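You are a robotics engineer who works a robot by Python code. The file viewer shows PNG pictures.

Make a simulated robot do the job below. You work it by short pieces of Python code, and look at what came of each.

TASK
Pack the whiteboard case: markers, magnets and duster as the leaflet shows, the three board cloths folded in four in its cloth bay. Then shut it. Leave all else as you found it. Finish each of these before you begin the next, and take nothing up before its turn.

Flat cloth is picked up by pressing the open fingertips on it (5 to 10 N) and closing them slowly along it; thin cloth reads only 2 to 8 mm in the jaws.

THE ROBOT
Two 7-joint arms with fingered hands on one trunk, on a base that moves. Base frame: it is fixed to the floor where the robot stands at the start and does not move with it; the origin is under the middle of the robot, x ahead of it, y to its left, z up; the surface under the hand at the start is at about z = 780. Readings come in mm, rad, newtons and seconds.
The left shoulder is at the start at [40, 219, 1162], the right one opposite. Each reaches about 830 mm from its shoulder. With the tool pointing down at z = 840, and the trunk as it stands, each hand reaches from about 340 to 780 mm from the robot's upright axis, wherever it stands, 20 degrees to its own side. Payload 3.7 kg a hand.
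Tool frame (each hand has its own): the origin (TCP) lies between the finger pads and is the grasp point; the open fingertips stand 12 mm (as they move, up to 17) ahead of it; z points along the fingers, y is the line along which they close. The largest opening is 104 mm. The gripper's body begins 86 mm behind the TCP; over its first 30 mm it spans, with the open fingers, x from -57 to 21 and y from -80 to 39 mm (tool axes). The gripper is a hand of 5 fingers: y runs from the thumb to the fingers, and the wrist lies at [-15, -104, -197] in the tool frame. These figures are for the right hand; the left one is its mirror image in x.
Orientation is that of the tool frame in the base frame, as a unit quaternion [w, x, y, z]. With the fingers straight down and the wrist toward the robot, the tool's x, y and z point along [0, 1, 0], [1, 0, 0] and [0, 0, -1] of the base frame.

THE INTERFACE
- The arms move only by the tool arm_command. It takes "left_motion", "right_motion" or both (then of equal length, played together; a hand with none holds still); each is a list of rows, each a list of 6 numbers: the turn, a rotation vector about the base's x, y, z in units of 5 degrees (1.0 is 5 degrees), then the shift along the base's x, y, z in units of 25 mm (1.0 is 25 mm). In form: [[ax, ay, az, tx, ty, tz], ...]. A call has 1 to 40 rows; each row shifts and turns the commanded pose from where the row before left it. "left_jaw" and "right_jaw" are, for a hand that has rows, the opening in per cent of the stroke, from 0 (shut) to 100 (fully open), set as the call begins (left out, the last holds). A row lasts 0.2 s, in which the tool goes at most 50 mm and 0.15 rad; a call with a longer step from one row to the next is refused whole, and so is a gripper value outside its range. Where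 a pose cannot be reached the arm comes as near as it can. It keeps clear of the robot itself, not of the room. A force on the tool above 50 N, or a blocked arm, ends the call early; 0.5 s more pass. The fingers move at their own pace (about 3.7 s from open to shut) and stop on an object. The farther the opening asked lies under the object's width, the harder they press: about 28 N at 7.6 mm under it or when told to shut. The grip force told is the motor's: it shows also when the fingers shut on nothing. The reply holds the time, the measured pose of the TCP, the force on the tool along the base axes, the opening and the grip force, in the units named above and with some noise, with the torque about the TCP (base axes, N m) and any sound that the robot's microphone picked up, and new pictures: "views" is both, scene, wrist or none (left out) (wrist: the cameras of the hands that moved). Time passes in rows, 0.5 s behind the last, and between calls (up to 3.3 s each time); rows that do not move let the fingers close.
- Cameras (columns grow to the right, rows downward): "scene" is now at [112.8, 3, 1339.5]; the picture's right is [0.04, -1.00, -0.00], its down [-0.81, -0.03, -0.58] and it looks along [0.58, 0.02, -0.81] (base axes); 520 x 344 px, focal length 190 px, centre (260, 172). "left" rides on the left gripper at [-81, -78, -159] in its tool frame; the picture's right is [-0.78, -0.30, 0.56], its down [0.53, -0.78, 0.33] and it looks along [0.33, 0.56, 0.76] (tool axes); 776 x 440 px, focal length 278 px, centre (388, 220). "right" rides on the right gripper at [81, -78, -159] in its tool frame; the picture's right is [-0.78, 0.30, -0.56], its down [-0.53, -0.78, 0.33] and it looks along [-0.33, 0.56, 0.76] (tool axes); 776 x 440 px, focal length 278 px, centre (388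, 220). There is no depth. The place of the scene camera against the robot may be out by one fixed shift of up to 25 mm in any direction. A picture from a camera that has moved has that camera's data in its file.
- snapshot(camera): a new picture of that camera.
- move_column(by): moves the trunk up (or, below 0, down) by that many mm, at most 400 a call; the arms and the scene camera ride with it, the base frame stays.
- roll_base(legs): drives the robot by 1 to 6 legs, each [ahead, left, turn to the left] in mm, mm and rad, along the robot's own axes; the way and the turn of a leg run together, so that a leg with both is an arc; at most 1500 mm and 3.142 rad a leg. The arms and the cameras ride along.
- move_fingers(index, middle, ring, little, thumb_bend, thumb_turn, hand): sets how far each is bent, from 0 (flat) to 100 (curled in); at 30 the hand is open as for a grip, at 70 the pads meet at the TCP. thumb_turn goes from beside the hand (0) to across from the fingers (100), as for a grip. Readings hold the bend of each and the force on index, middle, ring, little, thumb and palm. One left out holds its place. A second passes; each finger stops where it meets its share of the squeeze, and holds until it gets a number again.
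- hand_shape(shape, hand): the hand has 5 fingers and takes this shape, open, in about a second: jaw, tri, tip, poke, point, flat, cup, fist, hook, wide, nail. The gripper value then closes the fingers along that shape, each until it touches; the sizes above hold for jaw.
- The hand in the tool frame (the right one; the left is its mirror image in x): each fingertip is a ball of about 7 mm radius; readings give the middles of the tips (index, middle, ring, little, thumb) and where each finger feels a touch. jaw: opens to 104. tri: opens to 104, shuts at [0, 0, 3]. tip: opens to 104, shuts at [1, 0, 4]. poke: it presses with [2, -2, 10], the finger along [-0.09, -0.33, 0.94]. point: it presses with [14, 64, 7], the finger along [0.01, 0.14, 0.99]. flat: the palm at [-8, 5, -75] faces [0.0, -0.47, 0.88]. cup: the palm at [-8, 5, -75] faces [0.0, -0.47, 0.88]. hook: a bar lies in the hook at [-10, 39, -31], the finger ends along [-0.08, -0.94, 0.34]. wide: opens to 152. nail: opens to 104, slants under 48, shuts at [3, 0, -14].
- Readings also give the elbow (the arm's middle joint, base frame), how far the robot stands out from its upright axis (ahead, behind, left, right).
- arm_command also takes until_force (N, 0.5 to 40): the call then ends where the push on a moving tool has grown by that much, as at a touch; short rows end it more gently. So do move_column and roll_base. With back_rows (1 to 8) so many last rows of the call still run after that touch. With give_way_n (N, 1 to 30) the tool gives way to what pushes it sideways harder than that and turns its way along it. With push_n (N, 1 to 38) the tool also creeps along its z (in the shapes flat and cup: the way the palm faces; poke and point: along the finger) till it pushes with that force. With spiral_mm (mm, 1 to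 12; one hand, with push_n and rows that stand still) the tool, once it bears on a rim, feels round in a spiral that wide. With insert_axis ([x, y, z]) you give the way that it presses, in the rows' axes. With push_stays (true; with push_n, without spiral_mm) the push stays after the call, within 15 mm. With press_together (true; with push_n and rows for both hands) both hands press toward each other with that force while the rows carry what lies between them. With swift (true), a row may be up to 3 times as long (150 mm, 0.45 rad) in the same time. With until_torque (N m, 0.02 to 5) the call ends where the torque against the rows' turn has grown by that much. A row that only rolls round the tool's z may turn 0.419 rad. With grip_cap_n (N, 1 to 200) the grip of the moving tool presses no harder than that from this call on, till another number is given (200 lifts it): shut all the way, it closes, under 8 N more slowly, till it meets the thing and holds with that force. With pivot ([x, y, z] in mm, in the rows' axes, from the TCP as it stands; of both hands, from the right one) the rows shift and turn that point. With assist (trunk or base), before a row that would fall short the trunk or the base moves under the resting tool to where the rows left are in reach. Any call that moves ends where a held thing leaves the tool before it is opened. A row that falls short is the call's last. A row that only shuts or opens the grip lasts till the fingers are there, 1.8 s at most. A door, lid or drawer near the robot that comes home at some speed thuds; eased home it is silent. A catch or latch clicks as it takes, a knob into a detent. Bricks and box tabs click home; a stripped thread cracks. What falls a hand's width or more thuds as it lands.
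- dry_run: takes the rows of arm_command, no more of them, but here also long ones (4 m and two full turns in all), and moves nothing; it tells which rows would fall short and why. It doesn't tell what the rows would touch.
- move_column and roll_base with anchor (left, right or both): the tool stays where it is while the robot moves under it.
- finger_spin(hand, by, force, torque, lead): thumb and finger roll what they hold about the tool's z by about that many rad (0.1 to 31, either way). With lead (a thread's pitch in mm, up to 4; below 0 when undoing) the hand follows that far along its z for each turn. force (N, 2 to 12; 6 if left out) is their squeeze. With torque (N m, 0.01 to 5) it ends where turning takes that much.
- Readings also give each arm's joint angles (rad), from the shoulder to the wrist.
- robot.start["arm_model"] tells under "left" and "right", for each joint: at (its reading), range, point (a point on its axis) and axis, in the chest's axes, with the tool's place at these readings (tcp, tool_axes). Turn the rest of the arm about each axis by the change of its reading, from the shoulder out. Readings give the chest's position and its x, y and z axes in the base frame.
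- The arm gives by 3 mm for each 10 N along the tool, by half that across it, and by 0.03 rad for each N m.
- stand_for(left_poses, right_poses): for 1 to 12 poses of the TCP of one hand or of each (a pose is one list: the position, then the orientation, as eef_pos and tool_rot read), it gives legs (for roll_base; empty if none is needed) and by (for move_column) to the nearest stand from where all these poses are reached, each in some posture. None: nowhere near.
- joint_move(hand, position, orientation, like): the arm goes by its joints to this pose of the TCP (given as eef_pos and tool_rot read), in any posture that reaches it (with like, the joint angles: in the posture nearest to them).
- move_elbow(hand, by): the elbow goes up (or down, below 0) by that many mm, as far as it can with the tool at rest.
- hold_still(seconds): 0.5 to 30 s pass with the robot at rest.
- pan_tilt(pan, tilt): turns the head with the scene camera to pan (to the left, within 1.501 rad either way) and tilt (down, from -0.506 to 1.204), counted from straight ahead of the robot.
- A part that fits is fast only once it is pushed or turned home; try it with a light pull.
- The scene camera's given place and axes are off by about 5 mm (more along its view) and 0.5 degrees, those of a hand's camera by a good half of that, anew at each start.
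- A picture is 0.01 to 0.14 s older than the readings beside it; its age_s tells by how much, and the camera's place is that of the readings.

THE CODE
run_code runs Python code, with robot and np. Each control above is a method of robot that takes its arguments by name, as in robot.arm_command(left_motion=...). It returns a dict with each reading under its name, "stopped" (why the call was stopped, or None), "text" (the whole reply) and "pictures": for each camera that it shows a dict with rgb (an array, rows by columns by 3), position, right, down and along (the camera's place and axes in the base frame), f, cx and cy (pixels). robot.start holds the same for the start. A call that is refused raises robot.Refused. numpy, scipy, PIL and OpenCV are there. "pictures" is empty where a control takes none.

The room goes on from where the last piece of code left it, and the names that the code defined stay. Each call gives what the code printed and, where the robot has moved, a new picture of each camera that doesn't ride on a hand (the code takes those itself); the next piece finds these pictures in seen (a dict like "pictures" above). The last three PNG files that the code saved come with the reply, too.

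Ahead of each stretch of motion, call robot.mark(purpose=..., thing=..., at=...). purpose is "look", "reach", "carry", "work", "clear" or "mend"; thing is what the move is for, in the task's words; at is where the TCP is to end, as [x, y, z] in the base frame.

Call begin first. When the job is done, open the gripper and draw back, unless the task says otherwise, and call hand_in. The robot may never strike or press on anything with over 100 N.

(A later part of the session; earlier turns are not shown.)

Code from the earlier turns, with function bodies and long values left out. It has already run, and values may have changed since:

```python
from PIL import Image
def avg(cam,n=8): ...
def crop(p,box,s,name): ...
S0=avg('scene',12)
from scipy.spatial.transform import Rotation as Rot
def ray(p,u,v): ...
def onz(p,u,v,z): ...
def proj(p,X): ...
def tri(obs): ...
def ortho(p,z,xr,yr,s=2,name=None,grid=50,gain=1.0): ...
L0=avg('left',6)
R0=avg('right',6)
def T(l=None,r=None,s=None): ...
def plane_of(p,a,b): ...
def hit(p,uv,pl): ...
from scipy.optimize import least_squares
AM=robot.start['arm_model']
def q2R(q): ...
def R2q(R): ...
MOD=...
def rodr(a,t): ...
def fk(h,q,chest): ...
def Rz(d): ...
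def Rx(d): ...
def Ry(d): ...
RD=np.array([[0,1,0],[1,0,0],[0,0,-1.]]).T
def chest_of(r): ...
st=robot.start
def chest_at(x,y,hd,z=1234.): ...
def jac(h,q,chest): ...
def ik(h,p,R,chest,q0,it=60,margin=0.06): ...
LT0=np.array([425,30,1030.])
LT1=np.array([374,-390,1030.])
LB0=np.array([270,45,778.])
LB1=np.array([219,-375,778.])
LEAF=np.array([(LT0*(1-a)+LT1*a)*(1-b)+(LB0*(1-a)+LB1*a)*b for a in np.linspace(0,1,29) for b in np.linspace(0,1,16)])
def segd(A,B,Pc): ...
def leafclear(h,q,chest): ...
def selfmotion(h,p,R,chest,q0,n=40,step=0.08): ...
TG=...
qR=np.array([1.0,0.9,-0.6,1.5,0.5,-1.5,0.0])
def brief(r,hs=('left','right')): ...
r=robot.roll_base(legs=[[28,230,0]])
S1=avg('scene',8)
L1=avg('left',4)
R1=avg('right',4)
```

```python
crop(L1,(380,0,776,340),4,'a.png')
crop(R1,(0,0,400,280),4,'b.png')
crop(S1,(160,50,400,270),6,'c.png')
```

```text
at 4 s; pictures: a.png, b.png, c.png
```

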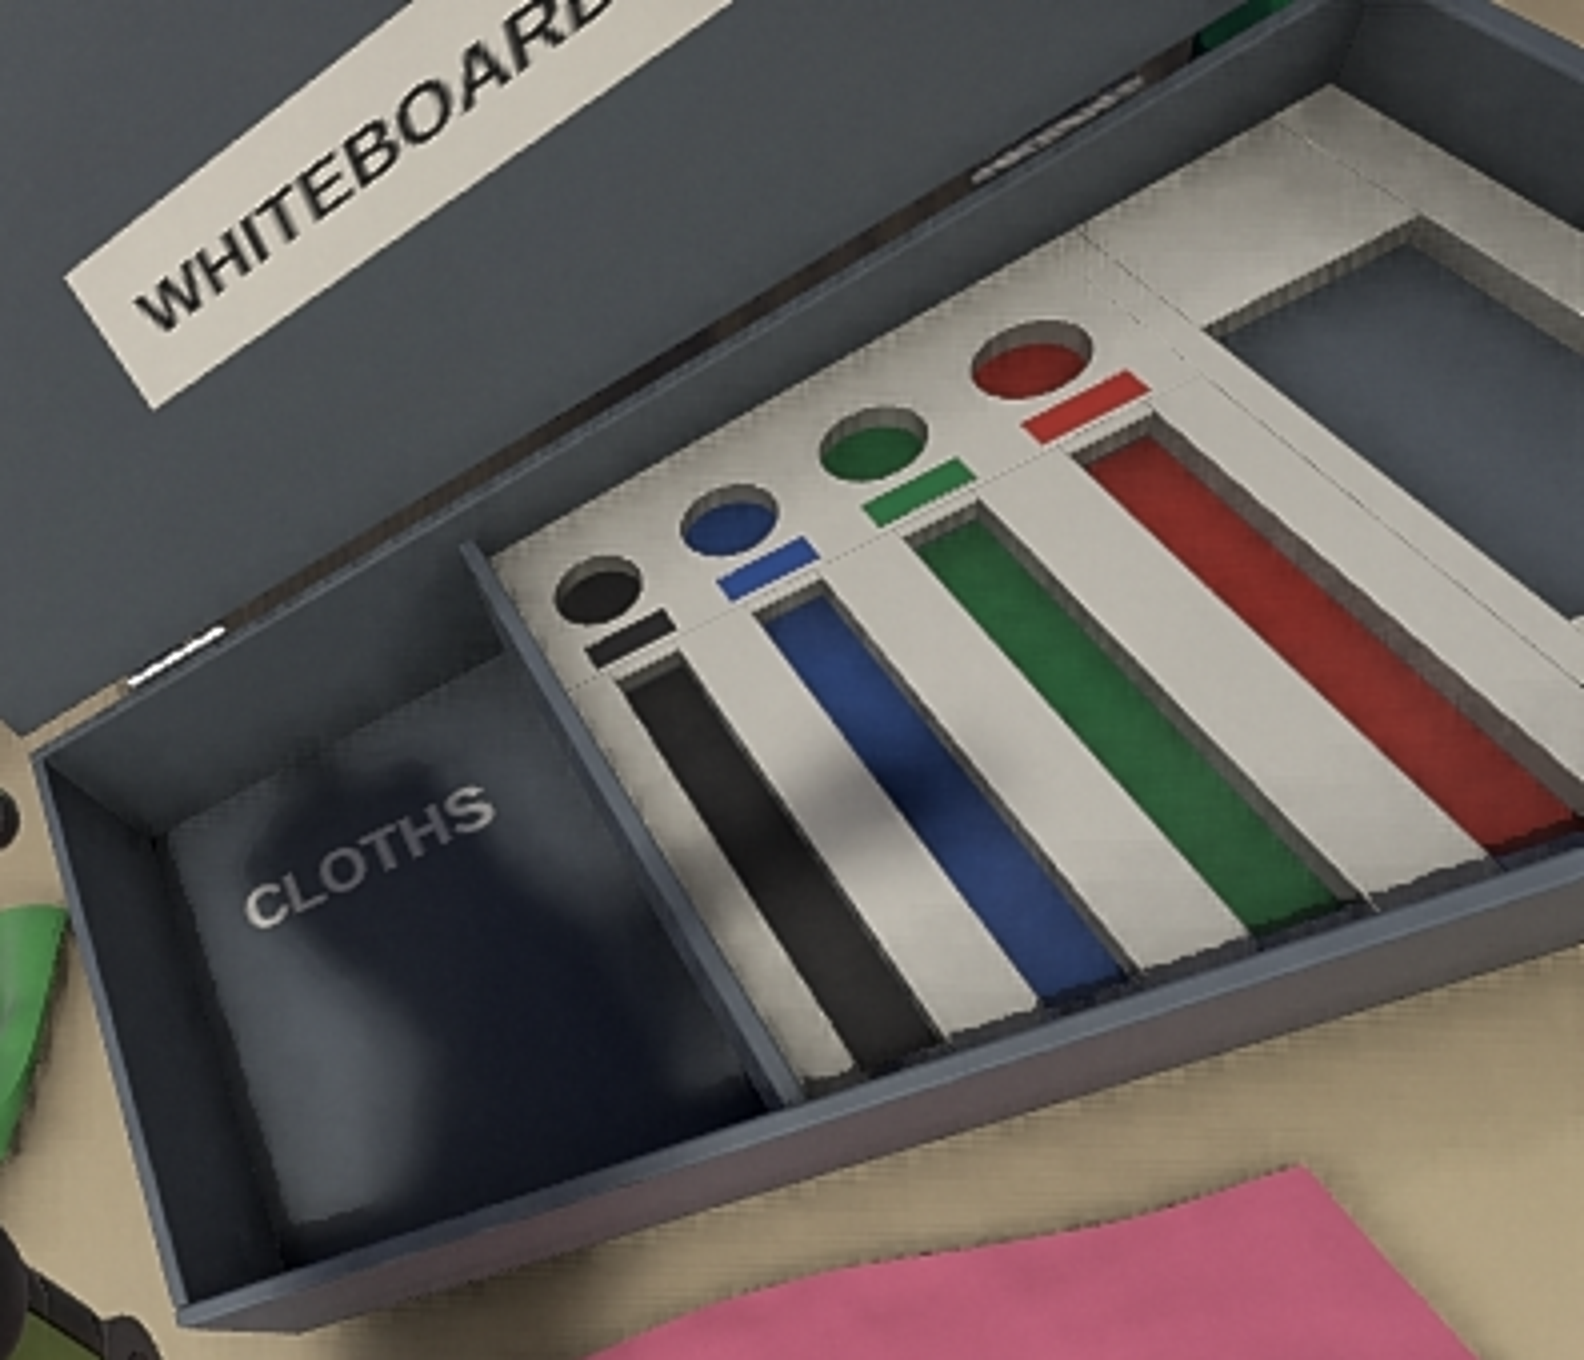

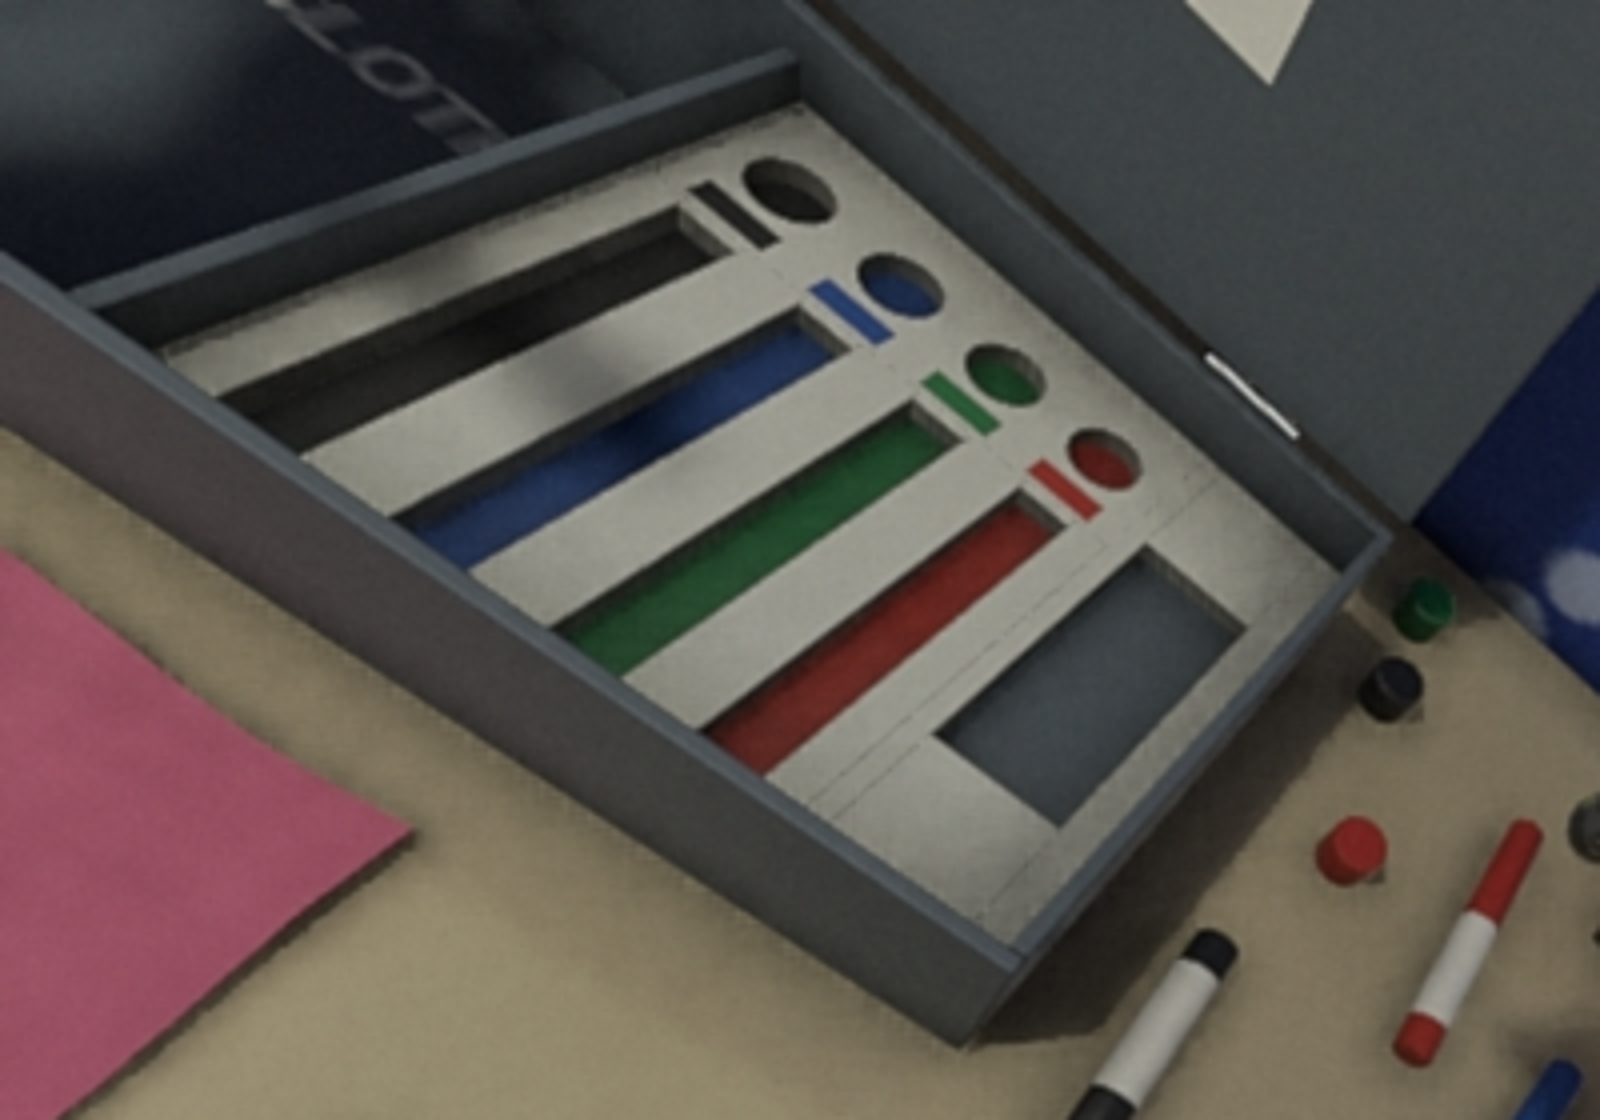

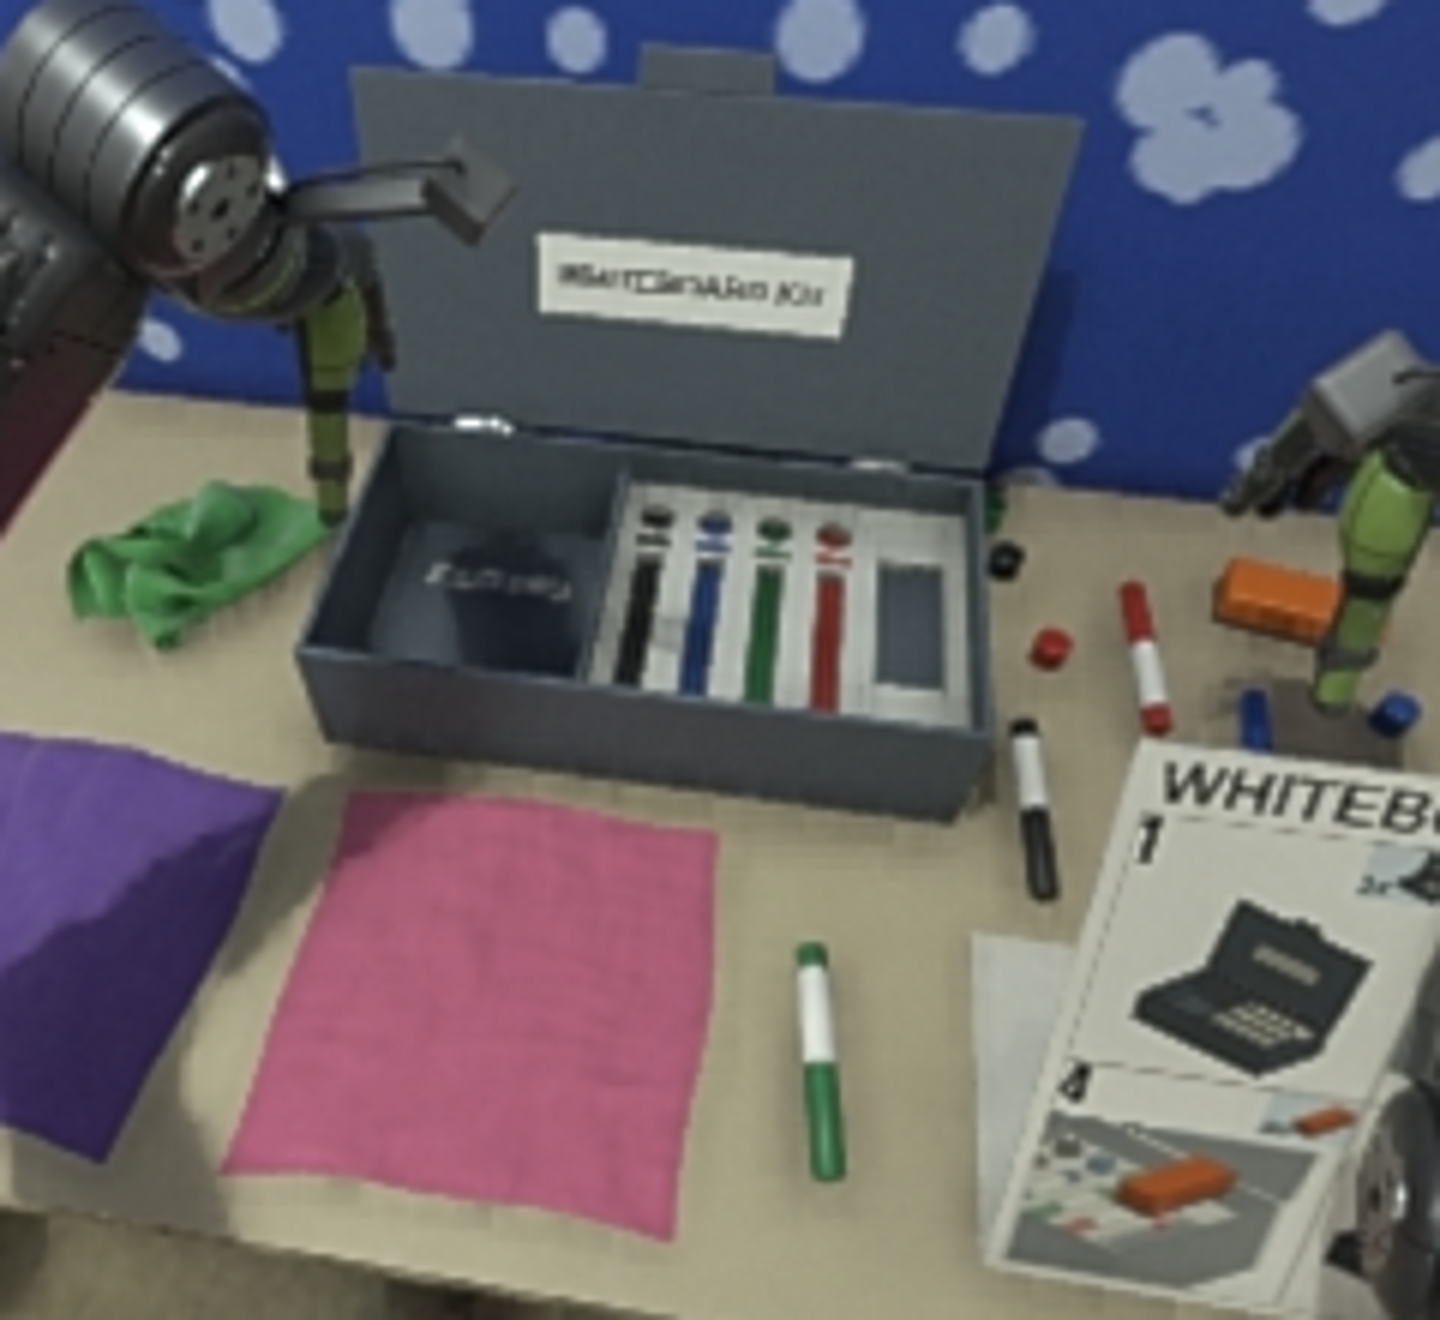

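```python
IM={'L0':(L0,'left'),'L1':(L1,'left'),'R0':(R0,'right'),'R1':(R1,'right'),'S0':(S0,'scene'),'S1':(S1,'scene')}
OBS=[]
def add(im,off,s,**k):
    for n,(u,v) in k.items(): OBS.append((im,n,off[0]+u/s,off[1]+v/s))
add('L0',(330,60),5,tr=(565,577),tg=(425,657),wr=(538,510),wg=(403,590),srL=(541,624),srR=(617,592),sgL=(404,705),sgR=(470,672),sbL=(274,779),sbR=(335,750),skL=(160,840),skR=(213,815),pBL=(667,497),pBR=(850,393),pFR=(1086,795),pFL=(853,891),iBR=(822,225),cBRt=(797,106),cFRt=(1380,985),cFRb=(1357,1092))
add('L0',(0,0),2,lTL=(431,292),lTR=(660,73),lBR=(724,155),lBL=(501,340),lidTL=(187,299),pkBR=(947,698),pkBL=(644,790),puBR=(607,808),stand=(1333,716),mr=(1178,257),mk=(1063,197),mg=(1013,162),dus=(1363,84),tabTL=(273,67))
add('L1',(380,0),4,tr=(1087,407),tg=(920,493),tb=(768,569),tk=(631,639),wr=(1032,360),wg=(874,444),wb=(729,520),wk=(599,590),srL=(1070,455),srR=(1153,411),sgL=(903,540),sgR=(978,500),sbL=(753,615),sbR=(820,580),skL=(617,681),skR=(680,651),pBL=(1201,328),pBR=(1418,214),pFL=(1571,623),iBR=(1330,84),cBLt=(32,757),cFLt=(180,1324),cFLb=(300,1333),lTL=(64,277),lBL=(155,411),pkBR=(1303,1163),divB=(470,545))
add('L1',(0,0),2,lidTL=(530,138),pkBL=(962,709),puBR=(912,735),puBL=(654,775))
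add('R1',(0,0),4,tr=(1066,490),tg=(961,404),tb=(851,312),tk=(734,216),wr=(1105,459),wg=(1006,375),wb=(901,286),wk=(790,191),srL=(1020,490),srR=(1068,528),sgL=(912,400),sgR=(964,440),sbL=(801,305),sbR=(852,349),skL=(680,203),skR=(735,253),pBL=(1145,545),pBR=(1247,629),pFR=(1058,828),pFL=(933,733),cBRt=(1392,538),cFRt=(1018,972),cFRb=(962,1048),lBR=(1271,87),pkBR=(414,830),mr=(1358,845),mk=(1398,680),mg=(1430,600),divB=(790,55))
add('R1',(0,0),2,stand=(405,636),leafTL=(305,738),dus=(797,467))
add('S1',(160,50),6,lTL=(537,233),lTR=(853,257),lBR=(842,340),lBL=(539,311),lidTL=(351,68),lidTR=(1084,120),tabTL=(643,44),tabTR=(775,54),tr=(832,560),tg=(773,554),tb=(712,547),tk=(653,541),wr=(834,535),wg=(774,529),wb=(715,523),wk=(657,517),pBL=(876,559),pBR=(943,565),pFR=(943,688),pFL=(877,682),cFLt=(298,655),cFLb=(326,741),cFRt=(991,738),cFRb=(952,822),pkBR=(719,833),pkBL=(347,794),pkFL=(221,1173),pkFR=(675,1243),puBR=(283,792),stand=(972,933),leafTL=(1142,741),mr=(1054,644),mk=(1008,556),cBLt=(392,422))
add('S1',(0,0),3,puBL=(456,512))
add('S0',(0,0),3,lTR=(720,207),lidTL=(448,105),lidTR=(820,125),tabTL=(591,88),tabTR=(659,91),pkBR=(656,512),pkBL=(469,492),pkFL=(357,680),pkFR=(586,711),leafTL=(765,425),wr=(732,361),wg=(702,358),wb=(672,355),mr=(849,416),cFLb=(462,467),puBL=(270,459))
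add('R0',(0,0),2,mr=(439,152),mk=(490,73),mg=(524,40),cFRb=(68,203),dus=(634,261))
def corr(p,c,e=np.zeros(6)):
    M=np.array([p['right'],p['down'],p['along']]).T
    u,_,vt=np.linalg.svd(M);M=u@vt
    M2=Rot.from_rotvec(e[3:]).as_matrix()@M@Rot.from_rotvec(c[3:]).as_matrix()
    q=dict(p);q['position']=np.array(p['position'])+M@c[:3]+e[:3];q['right'],q['down'],q['along']=M2.T;return q
def bundle():
    global CAL,PT,IE
    names=sorted({o[1] for o in OBS});ims=list(IM)
    X0=np.array([tri([(IM[o[0]][0],o[2],o[3]) for o in OBS if o[1]==n])[0] for n in names])
    cams=['left','right','scene']
    grp={im:([names.index(o[1]) for o in OBS if o[0]==im],np.array([o[2:] for o in OBS if o[0]==im])) for im in ims}
    def f(x):
        c=x[:18].reshape(3,6);e=x[18:18+6*len(ims)].reshape(-1,6);X=x[18+6*len(ims):].reshape(-1,3);res=[]
        for k,im in enumerate(ims):
            p=corr(IM[im][0],c[cams.index(IM[im][1])],e[k]);res.append(((proj(p,X[grp[im][0]])-grp[im][1])/0.4).ravel())
        sg=np.array([[2.5]*3+[.005]*3]*2+[[12]*3+[.009]*3])
        return np.concatenate(res+[(c/sg).ravel(),(e/np.array([1.2]*3+[.002]*3)).ravel()])
    s=least_squares(f,np.r_[np.zeros(18+6*len(ims)),X0.ravel()],loss='soft_l1',x_scale='jac')
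    x=s.x;CAL=dict(zip(cams,x[:18].reshape(3,6)));IE=dict(zip(ims,x[18:18+6*len(ims)].reshape(-1,6)));PT=dict(zip(names,x[18+6*len(ims):].reshape(-1,3)))
    r=f(x)[:2*len(OBS)]*0.4;print('rms px',np.sqrt((r**2).mean()),'max',np.abs(r).max())
    for k,v in CAL.items():print(k,v[:3],np.degrees(v[3:]).round(2).tolist())
    for k,v in IE.items():print(k,v[:3],np.degrees(v[3:]).round(2).tolist())
bundle()
for k,v in PT.items(): print(k,v,end=' | ')
```

```text
rms px 0.2711103844481896 max 1.3658230656071737
left [ 0.3 -1.4 -0.7] [-0.36, 0.14, -0.42]
right [-2.9  0.   0.1] [0.27, 0.15, 0.02]
scene [ 11.1  -6.9 -10. ] [0.13, -0.36, 0.19]
L0 [-0.5  0.  -0.1] [0.02, -0.02, 0.05]
L1 [ 0.7 -0.3  0.2] [-0.05, 0.04, -0.0]
R0 [-0.5 -0.   0.1] [-0.01, 0.03, 0.02]
R1 [ 0.3  0.4 -0.4] [0.0, -0.08, -0.02]
S0 [-0.3 -0.  -0.1] [0.04, 0.01, 0.03]
S1 [ 0.3 -0.   0.2] [-0.02, -0.01, -0.02]
cBLt [806.7 408.6 880.9] | cBRt [759.2 -13.7 879.4] | cFLb [588.  434.8 783.4] | cFLt [590.9 438.  873.6] | cFRb [539.3  11.6 779.6] | cFRt [539.   12.  876.5] | divB [782.4 234.2 863.4] | dus [ 725.2 -205.1  778.5] | iBR [757.1  -8.8 844.9] | lBL [815.5 294.3 969.1] | lBR [790.3  95.5 970.4] | lTL [ 826.9  293.7 1017. ] | lTR [ 807.4   95.4 1015.3] | leafTL [ 420.6   17.7 1041.8] | lidTL [ 857.4  404.2 1102.5] | lidTR [ 808.5  -20.3 1101.8] | mg [820.8 -50.9 800. ] | mk [766.9 -55.9 800.9] | mr [682.4 -73.8 798.9] | pBL [713.2  57.3 846.1] | pBR [708.5  11.  845.5] | pFL [602.3  70.3 846.7] | pFR [595.6  25.  849.4] | pkBL [548.7 413.5 781.9] | pkBR [525.1 165.7 783.4] | pkFL [302.1 441.6 778.4] | pkFR [276.2 194.1 786. ] | puBL [595.3 702.1 781.2] | puBR [547.3 454.2 782.7] | sbL [710.7 182.9 846.1] | sbR [708.3 163.8 845.8] | sgL [705.9 141.3 845.6] | sgR [704.  121.7 845.8] | skL [715.8 223.9 846.9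] | skR [712.7 204.8 846.5] | srL [701.1  99.5 846.1] | srR [699.2  79.6 845.3] | stand [461.4  11.3 778.5] | tabTL [ 839.7  230.2 1123.8] | tabTR [ 838.   154.1 1122.1] | tb [720.2 171.7 847.4] | tg [715.1 130.  847.1] | tk [725.  213.2 847.1] | tr [710.5  88.2 847.2] | wb [743.2 169.  846.9] | wg [738.2 127.3 847. ] | wk [747.7 210.4 847.3] | wr [733.5  85.7 846.8] |
at 4 s; pictures: none, as the robot has not moved
```

```python
C={k:corr(v[0],CAL[v[1]],IE[k]) for k,v in IM.items()}
def cam(c,n=3): return corr(avg(c,n),CAL[c])
ZT=779.
def hcat(ims,name):
    W=sum(i.width for i in ims);H=max(i.height for i in ims);o=Image.new('RGB',(W,H));x=0
    for i in ims:o.paste(i,(x,0));x+=i.width
    o.save(name)
hcat([ortho(C[k],788,(470,640),(-70,-10),6,grid=10,gain=1.3) for k in('L0','R0','R1','S1')],'a.png')
hcat([ortho(C[k],788,(595,765),(-175,-115),6,grid=10,gain=1.3) for k in('L0','R0','R1')]+[ortho(C['R0'],788,(500,670),(-230,-160),6,grid=10,gain=1.3)],'b.png')
hcat([ortho(C[k],788,(290,460),(80,140),6,grid=10,gain=1.3) for k in('S0','S1','R1')],'c.png')
```

```text
at 4 s; pictures: a.png, b.png, c.png
```

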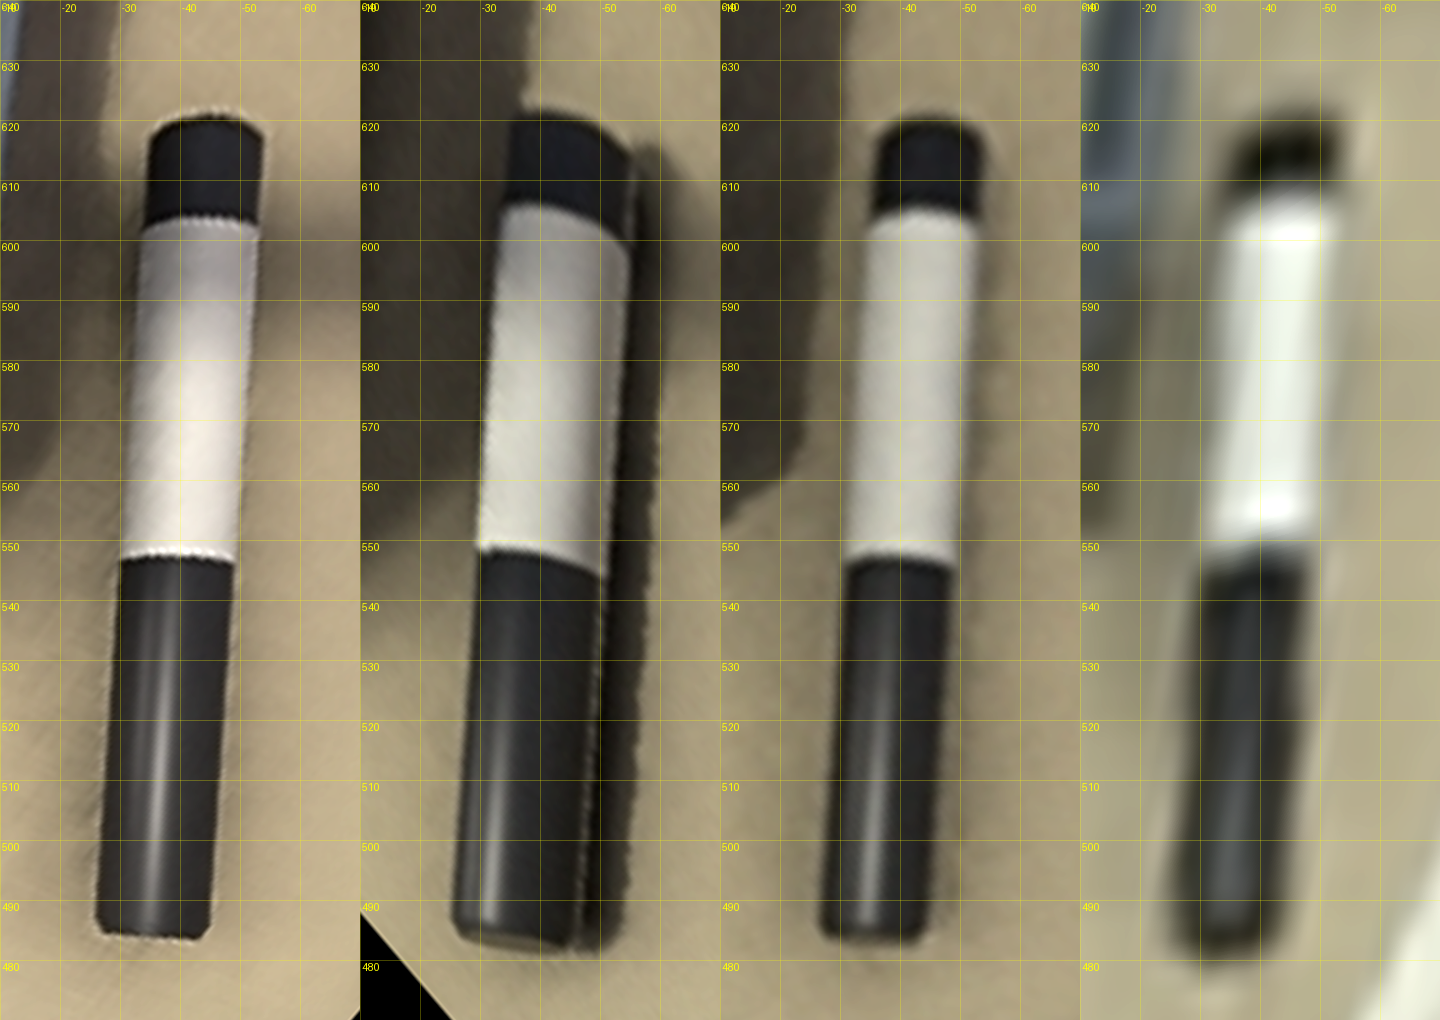

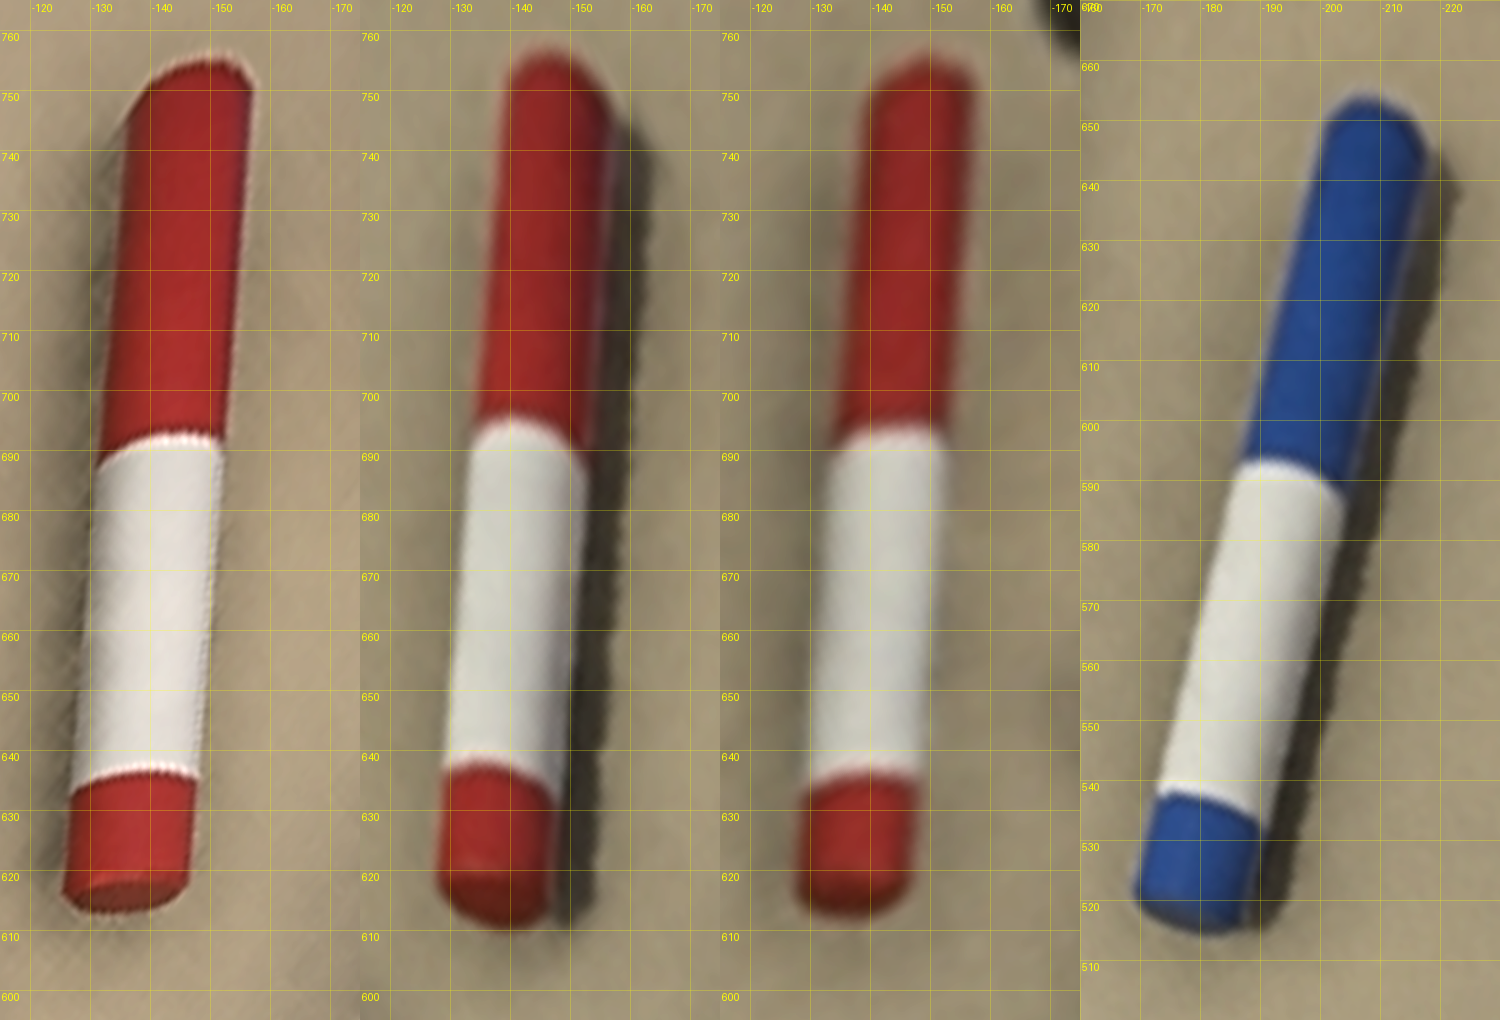

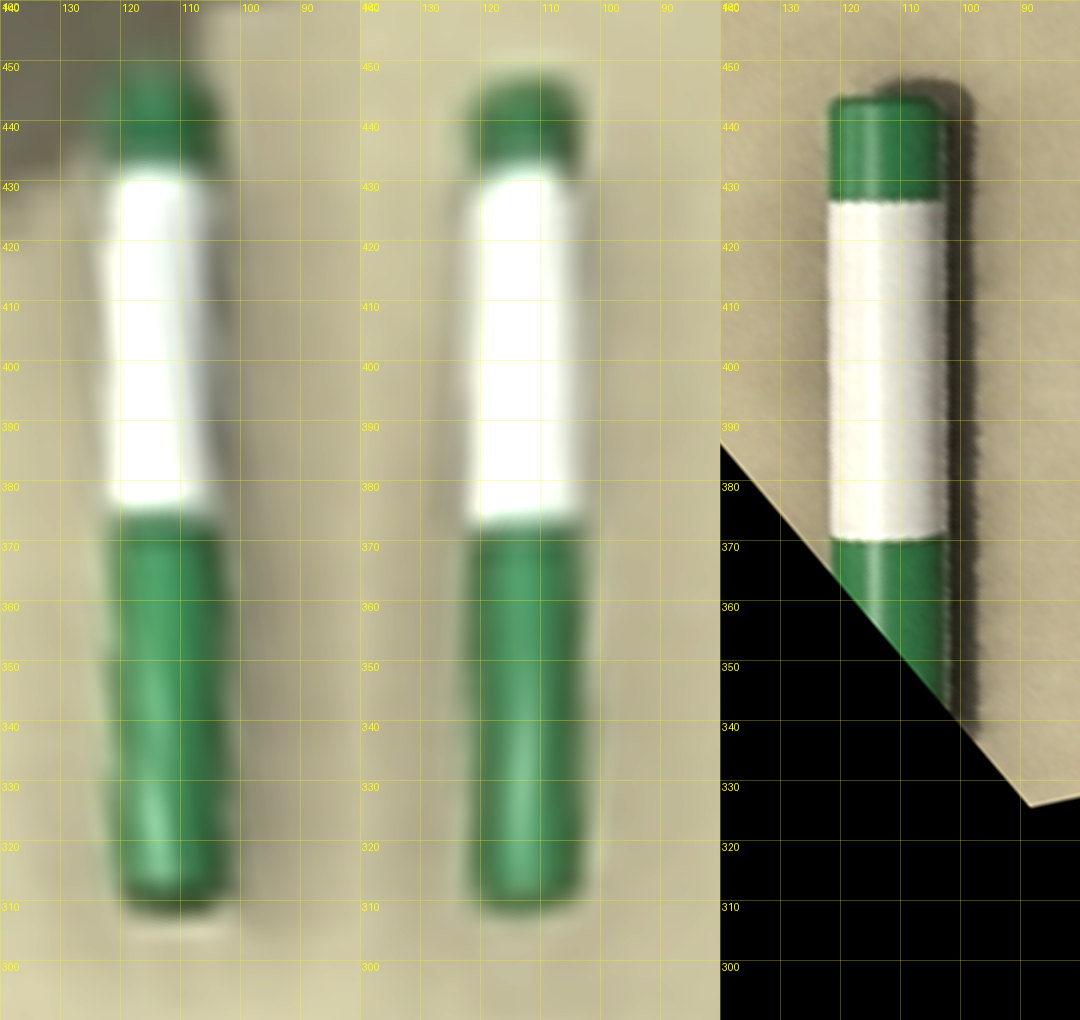

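```python
CY=-6.5; CO=np.array([539.,12,0]); CR=Rz(CY)
def cw(u,v,z): return CO+CR@np.array([u,v,z])
def tocase(p):
    q=dict(p);q['position']=CR.T@(p['position']-CO)
    for k in('right','down','along'):q[k]=CR.T@p[k]
    return q
ortho(tocase(C['L1']),846.3,(-10,230),(-10,270),5,'a.png',grid=10,gain=1.3)
ortho(tocase(C['L1']),878,(-15,240),(100,440),4,'b.png',grid=10,gain=1.8)
ortho(tocase(C['R1']),846.3,(-10,230),(-10,270),5,'c.png',grid=10,gain=1.3)
```

```text
at 4 s; pictures: a.png, b.png, c.png
```

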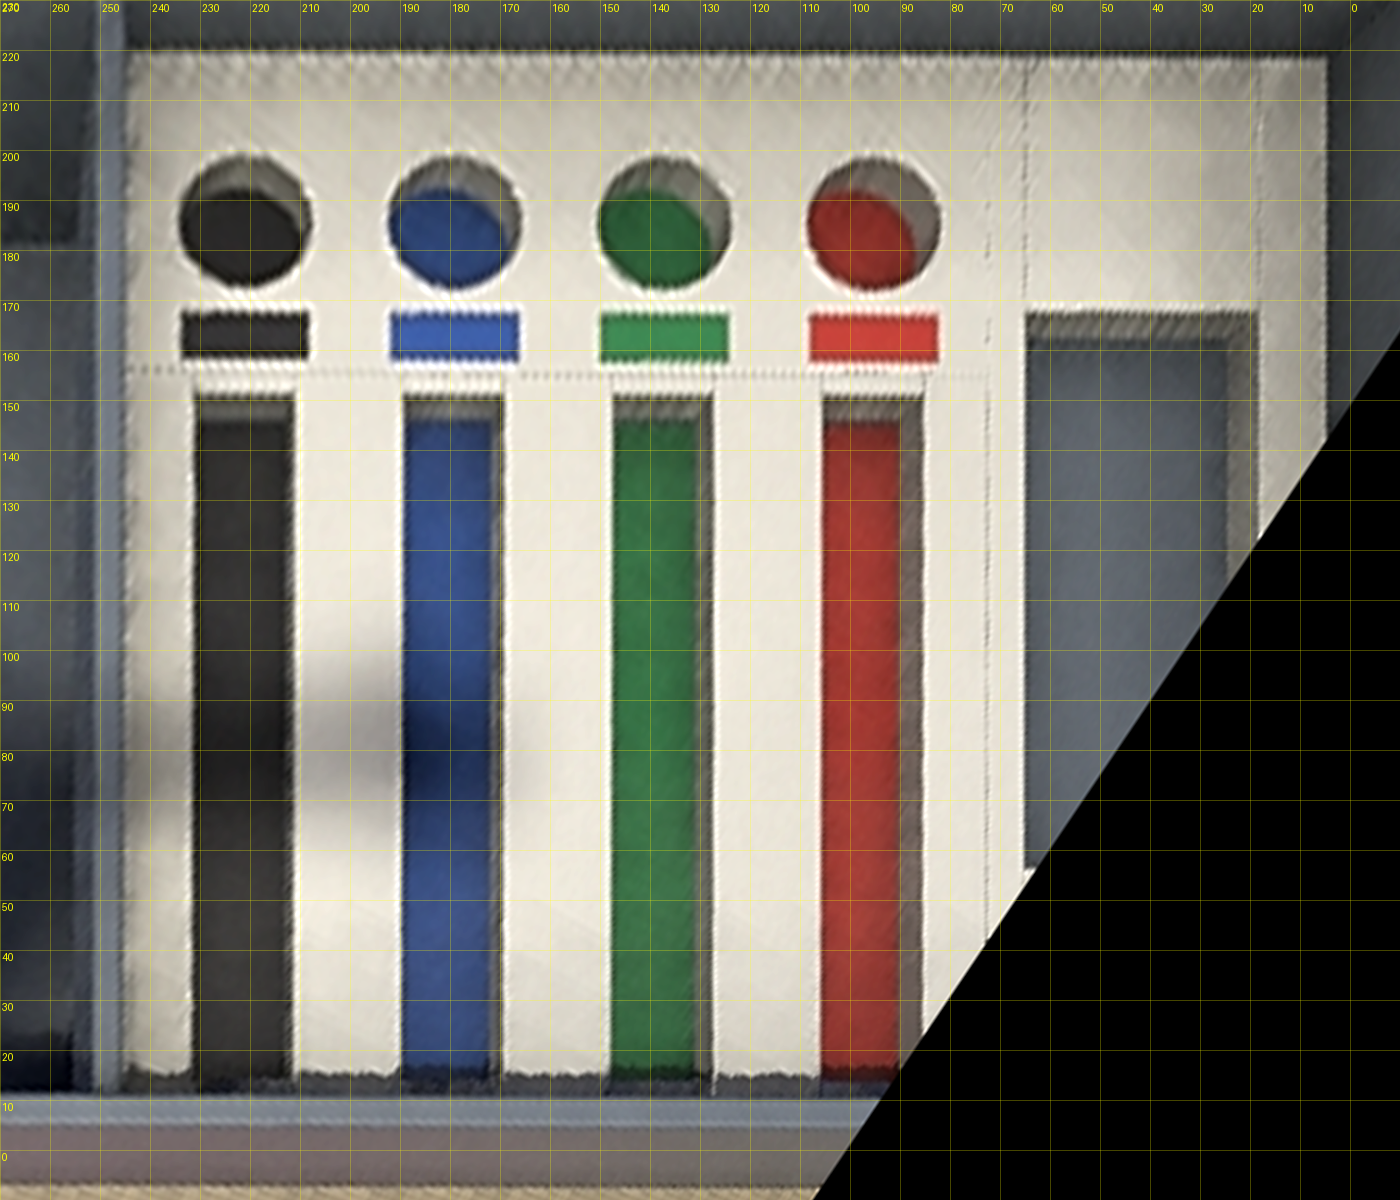

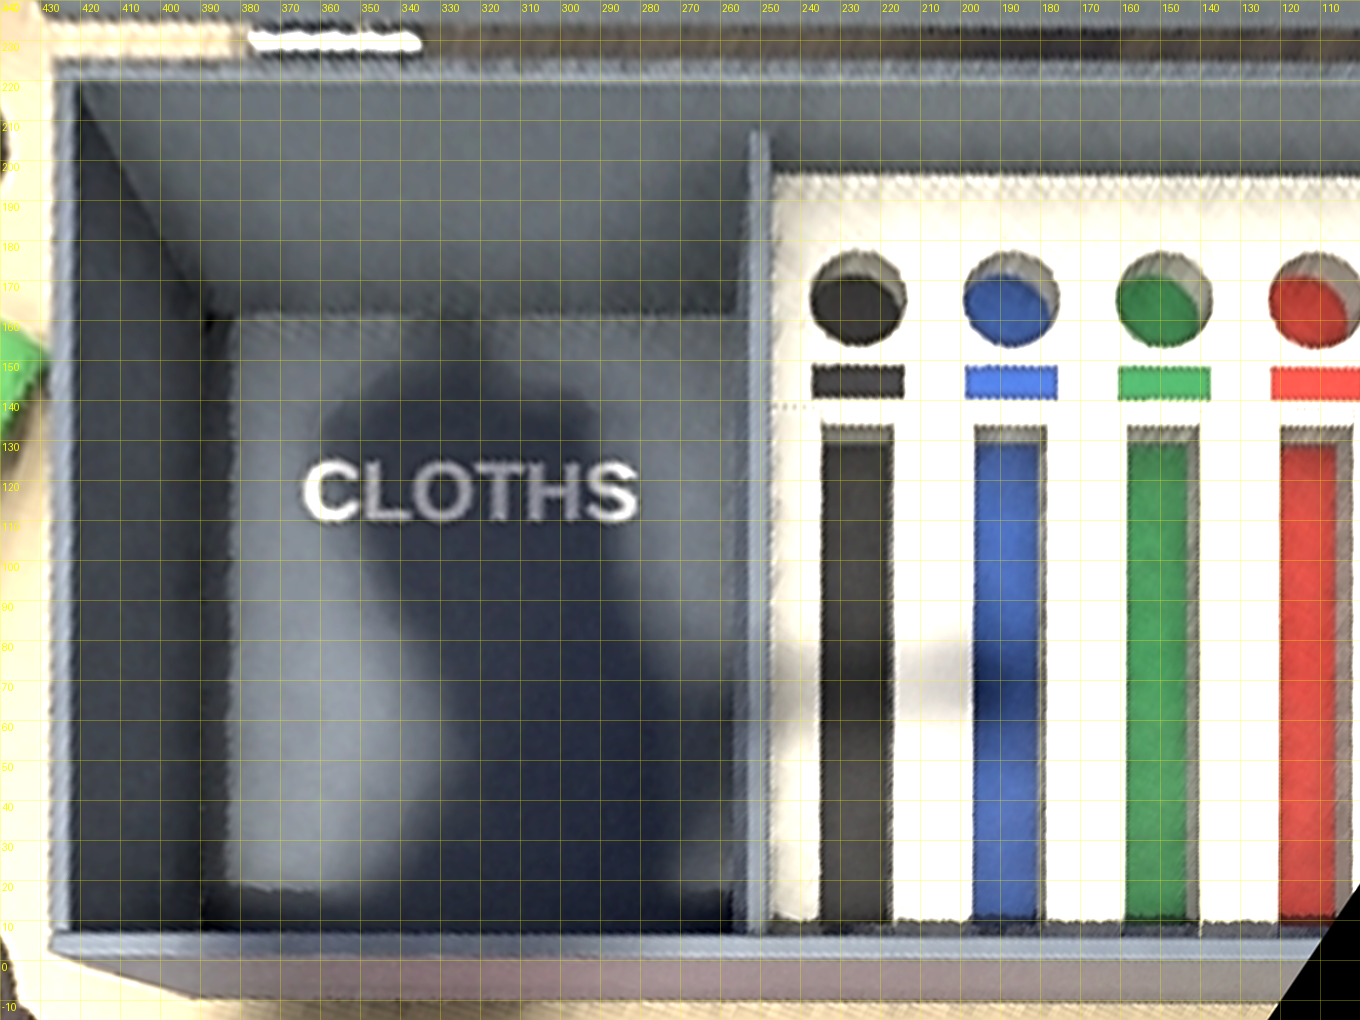

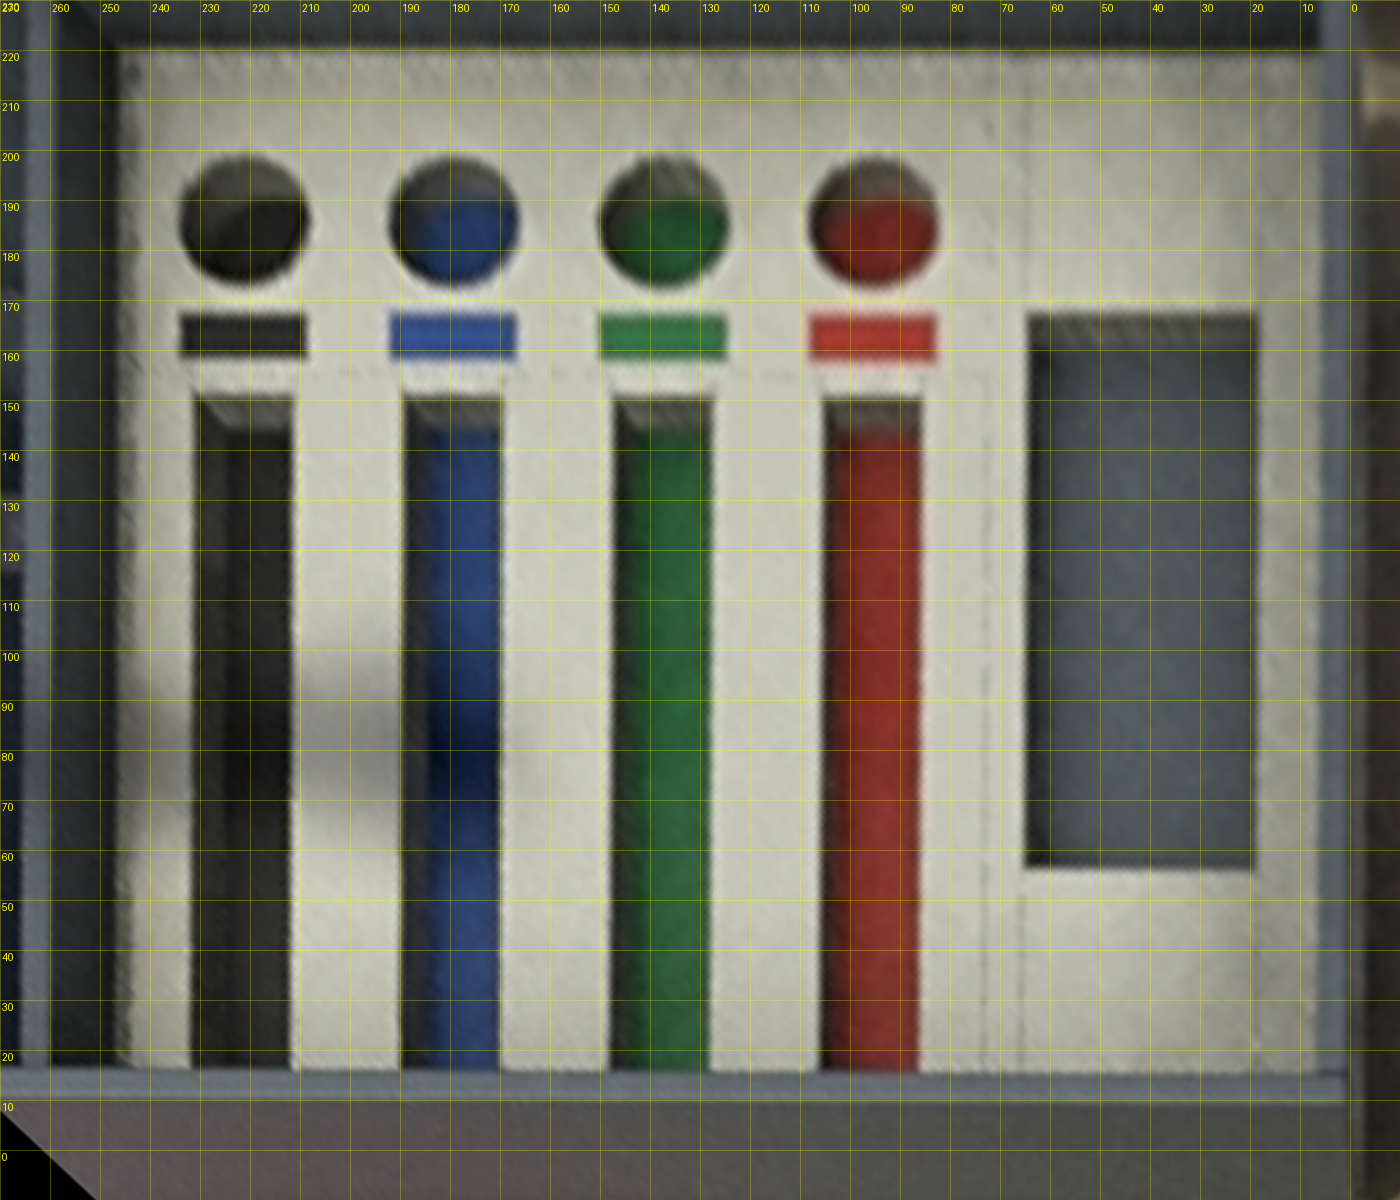

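```python
from scipy.spatial.transform import Slerp
from scipy.interpolate import PchipInterpolator
LAST=r
def now():
    global LAST
    LAST=robot.snapshot(camera='scene'); return LAST
def pose(h,r=None):
    r=r or LAST; return np.array(r[h+'_eef_pos'],float),q2R(r[h+'_tool_rot'])
def ang(A,B): return np.linalg.norm(Rot.from_matrix(B@A.T).as_rotvec())
def dense(p0,R0,wps,blend=25):
    # polyline with rounded corners, as (cost, pos, rot)
    Ps=[p0];Rs=[R0]
    for p,R in wps:
        pa,Ra=Ps[-1],Rs[-1];p=np.array(p,float);R=Ra if R is None else R
        n=max(2,int(max(np.linalg.norm(p-pa),ang(Ra,R)*330)))
        rv=Rot.from_matrix(R@Ra.T).as_rotvec()
        for t in np.linspace(0,1,n+1)[1:]:
            Ps.append(pa+(p-pa)*t);Rs.append(Rot.from_rotvec(rv*t).as_matrix()@Ra)
    Ps=np.array(Ps);N=len(Ps)
    if blend and len(wps)>1:
        Q=Ps.copy()
        for i in range(N):
            w=min(blend,i,N-1-i);Q[i]=Ps[i-w:i+w+1].mean(0)
        Ps=Q
    return Ps,Rs
def mkrows(p0,R0,wps,v=42,n=None,blend=25,ease=True):
    Ps,Rs=dense(p0,R0,wps,blend);N=len(Ps)-1
    if n is None: n=max(1,int(np.ceil(N/v+(1.5 if ease and N>v*0.6 else 0))))
    w=np.ones(n)
    if ease and n>=3: w[0]=0.55;w[-1]=0.4
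    if ease and n>=5: w[-2]=0.8;w[-1]=0.35
    s=np.r_[0,np.cumsum(w)];s=s/s[-1]*N
    def at(x):
        i=min(int(x),N-1);t=x-i
        return Ps[i]*(1-t)+Ps[i+1]*t,Rot.from_rotvec(Rot.from_matrix(Rs[i+1]@Rs[i].T).as_rotvec()*t).as_matrix()@Rs[i]
    K=[at(x) for x in s]
    return [list(np.r_[np.degrees(Rot.from_matrix(K[i+1][1]@K[i][1].T).as_rotvec())/5,(K[i+1][0]-K[i][0])/25].astype(float)) for i in range(n)]
def go(left=None,right=None,v=42,blend=25,dry=False,hold=0,quiet=False,ease=True,**kw):
    global LAST
    W={h:w for h,w in(('left',left),('right',right)) if w is not None}
    n=max(len(mkrows(*pose(h),w,v=v,blend=blend,ease=ease)) for h,w in W.items())
    M={h+'_motion':mkrows(*pose(h),w,n=n,blend=blend,ease=ease)+[[0]*6]*hold for h,w in W.items()}
    if dry:
        t=robot.dry_run(**M)['text'];print(n,'rows:',t);return t
    LAST=robot.arm_command(**M,**kw)
    if not quiet: brief(LAST,tuple(W))
    return LAST
def do(f,hs=('left','right'),**kw):
    global LAST
    LAST=getattr(robot,f)(**kw);brief(LAST,hs);return LAST
now()
print({k:v for k,v in LAST.items() if k not in('pictures','text')}.keys())
Rg=Rz(-90)@RD
go(left=[([420,150,930],Rz(-75)@RD),([376.5,112,870],Rg)],dry=True)
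robot.mark(purpose='reach',thing='green marker',at=[376.5,112,795])
r=do('hand_shape',('left',),shape='tri',hand='left');print(r['left_fingertips'],r['left_bend'])
r=go(left=[([420,150,930],Rz(-75)@RD),([376.5,112,870],Rg)],left_jaw=42)
print(r['left_fingertips'],r['left_bend'])
L2=avg('left',4);crop(L2,(0,0,776,440),2,'a.png')
```

```text
dict_keys(['stopped', 'taken'])
Traceback (most recent call last):
  File "code13", line 55, in <module>
    go(left=[([420,150,930],Rz(-75)@RD),([376.5,112,870],Rg)],dry=True)
    ~~^^^^^^^^^^^^^^^^^^^^^^^^^^^^^^^^^^^^^^^^^^^^^^^^^^^^^^^^^^^^^^^^^
  File "code13", line 42, in go
    n=max(len(mkrows(*pose(h),w,v=v,blend=blend,ease=ease)) for h,w in W.items())
  File "code13", line 42, in <genexpr>
    n=max(len(mkrows(*pose(h),w,v=v,blend=blend,ease=ease)) for h,w in W.items())
                      ~~~~^^^
  File "code13", line 9, in pose
    r=r or LAST; return np.array(r[h+'_eef_pos'],float),q2R(r[h+'_tool_rot'])
                                 ~^^^^^^^^^^^^^^
KeyError: 'left_eef_pos'
at 4 s; pictures: none, as the robot has not moved
```

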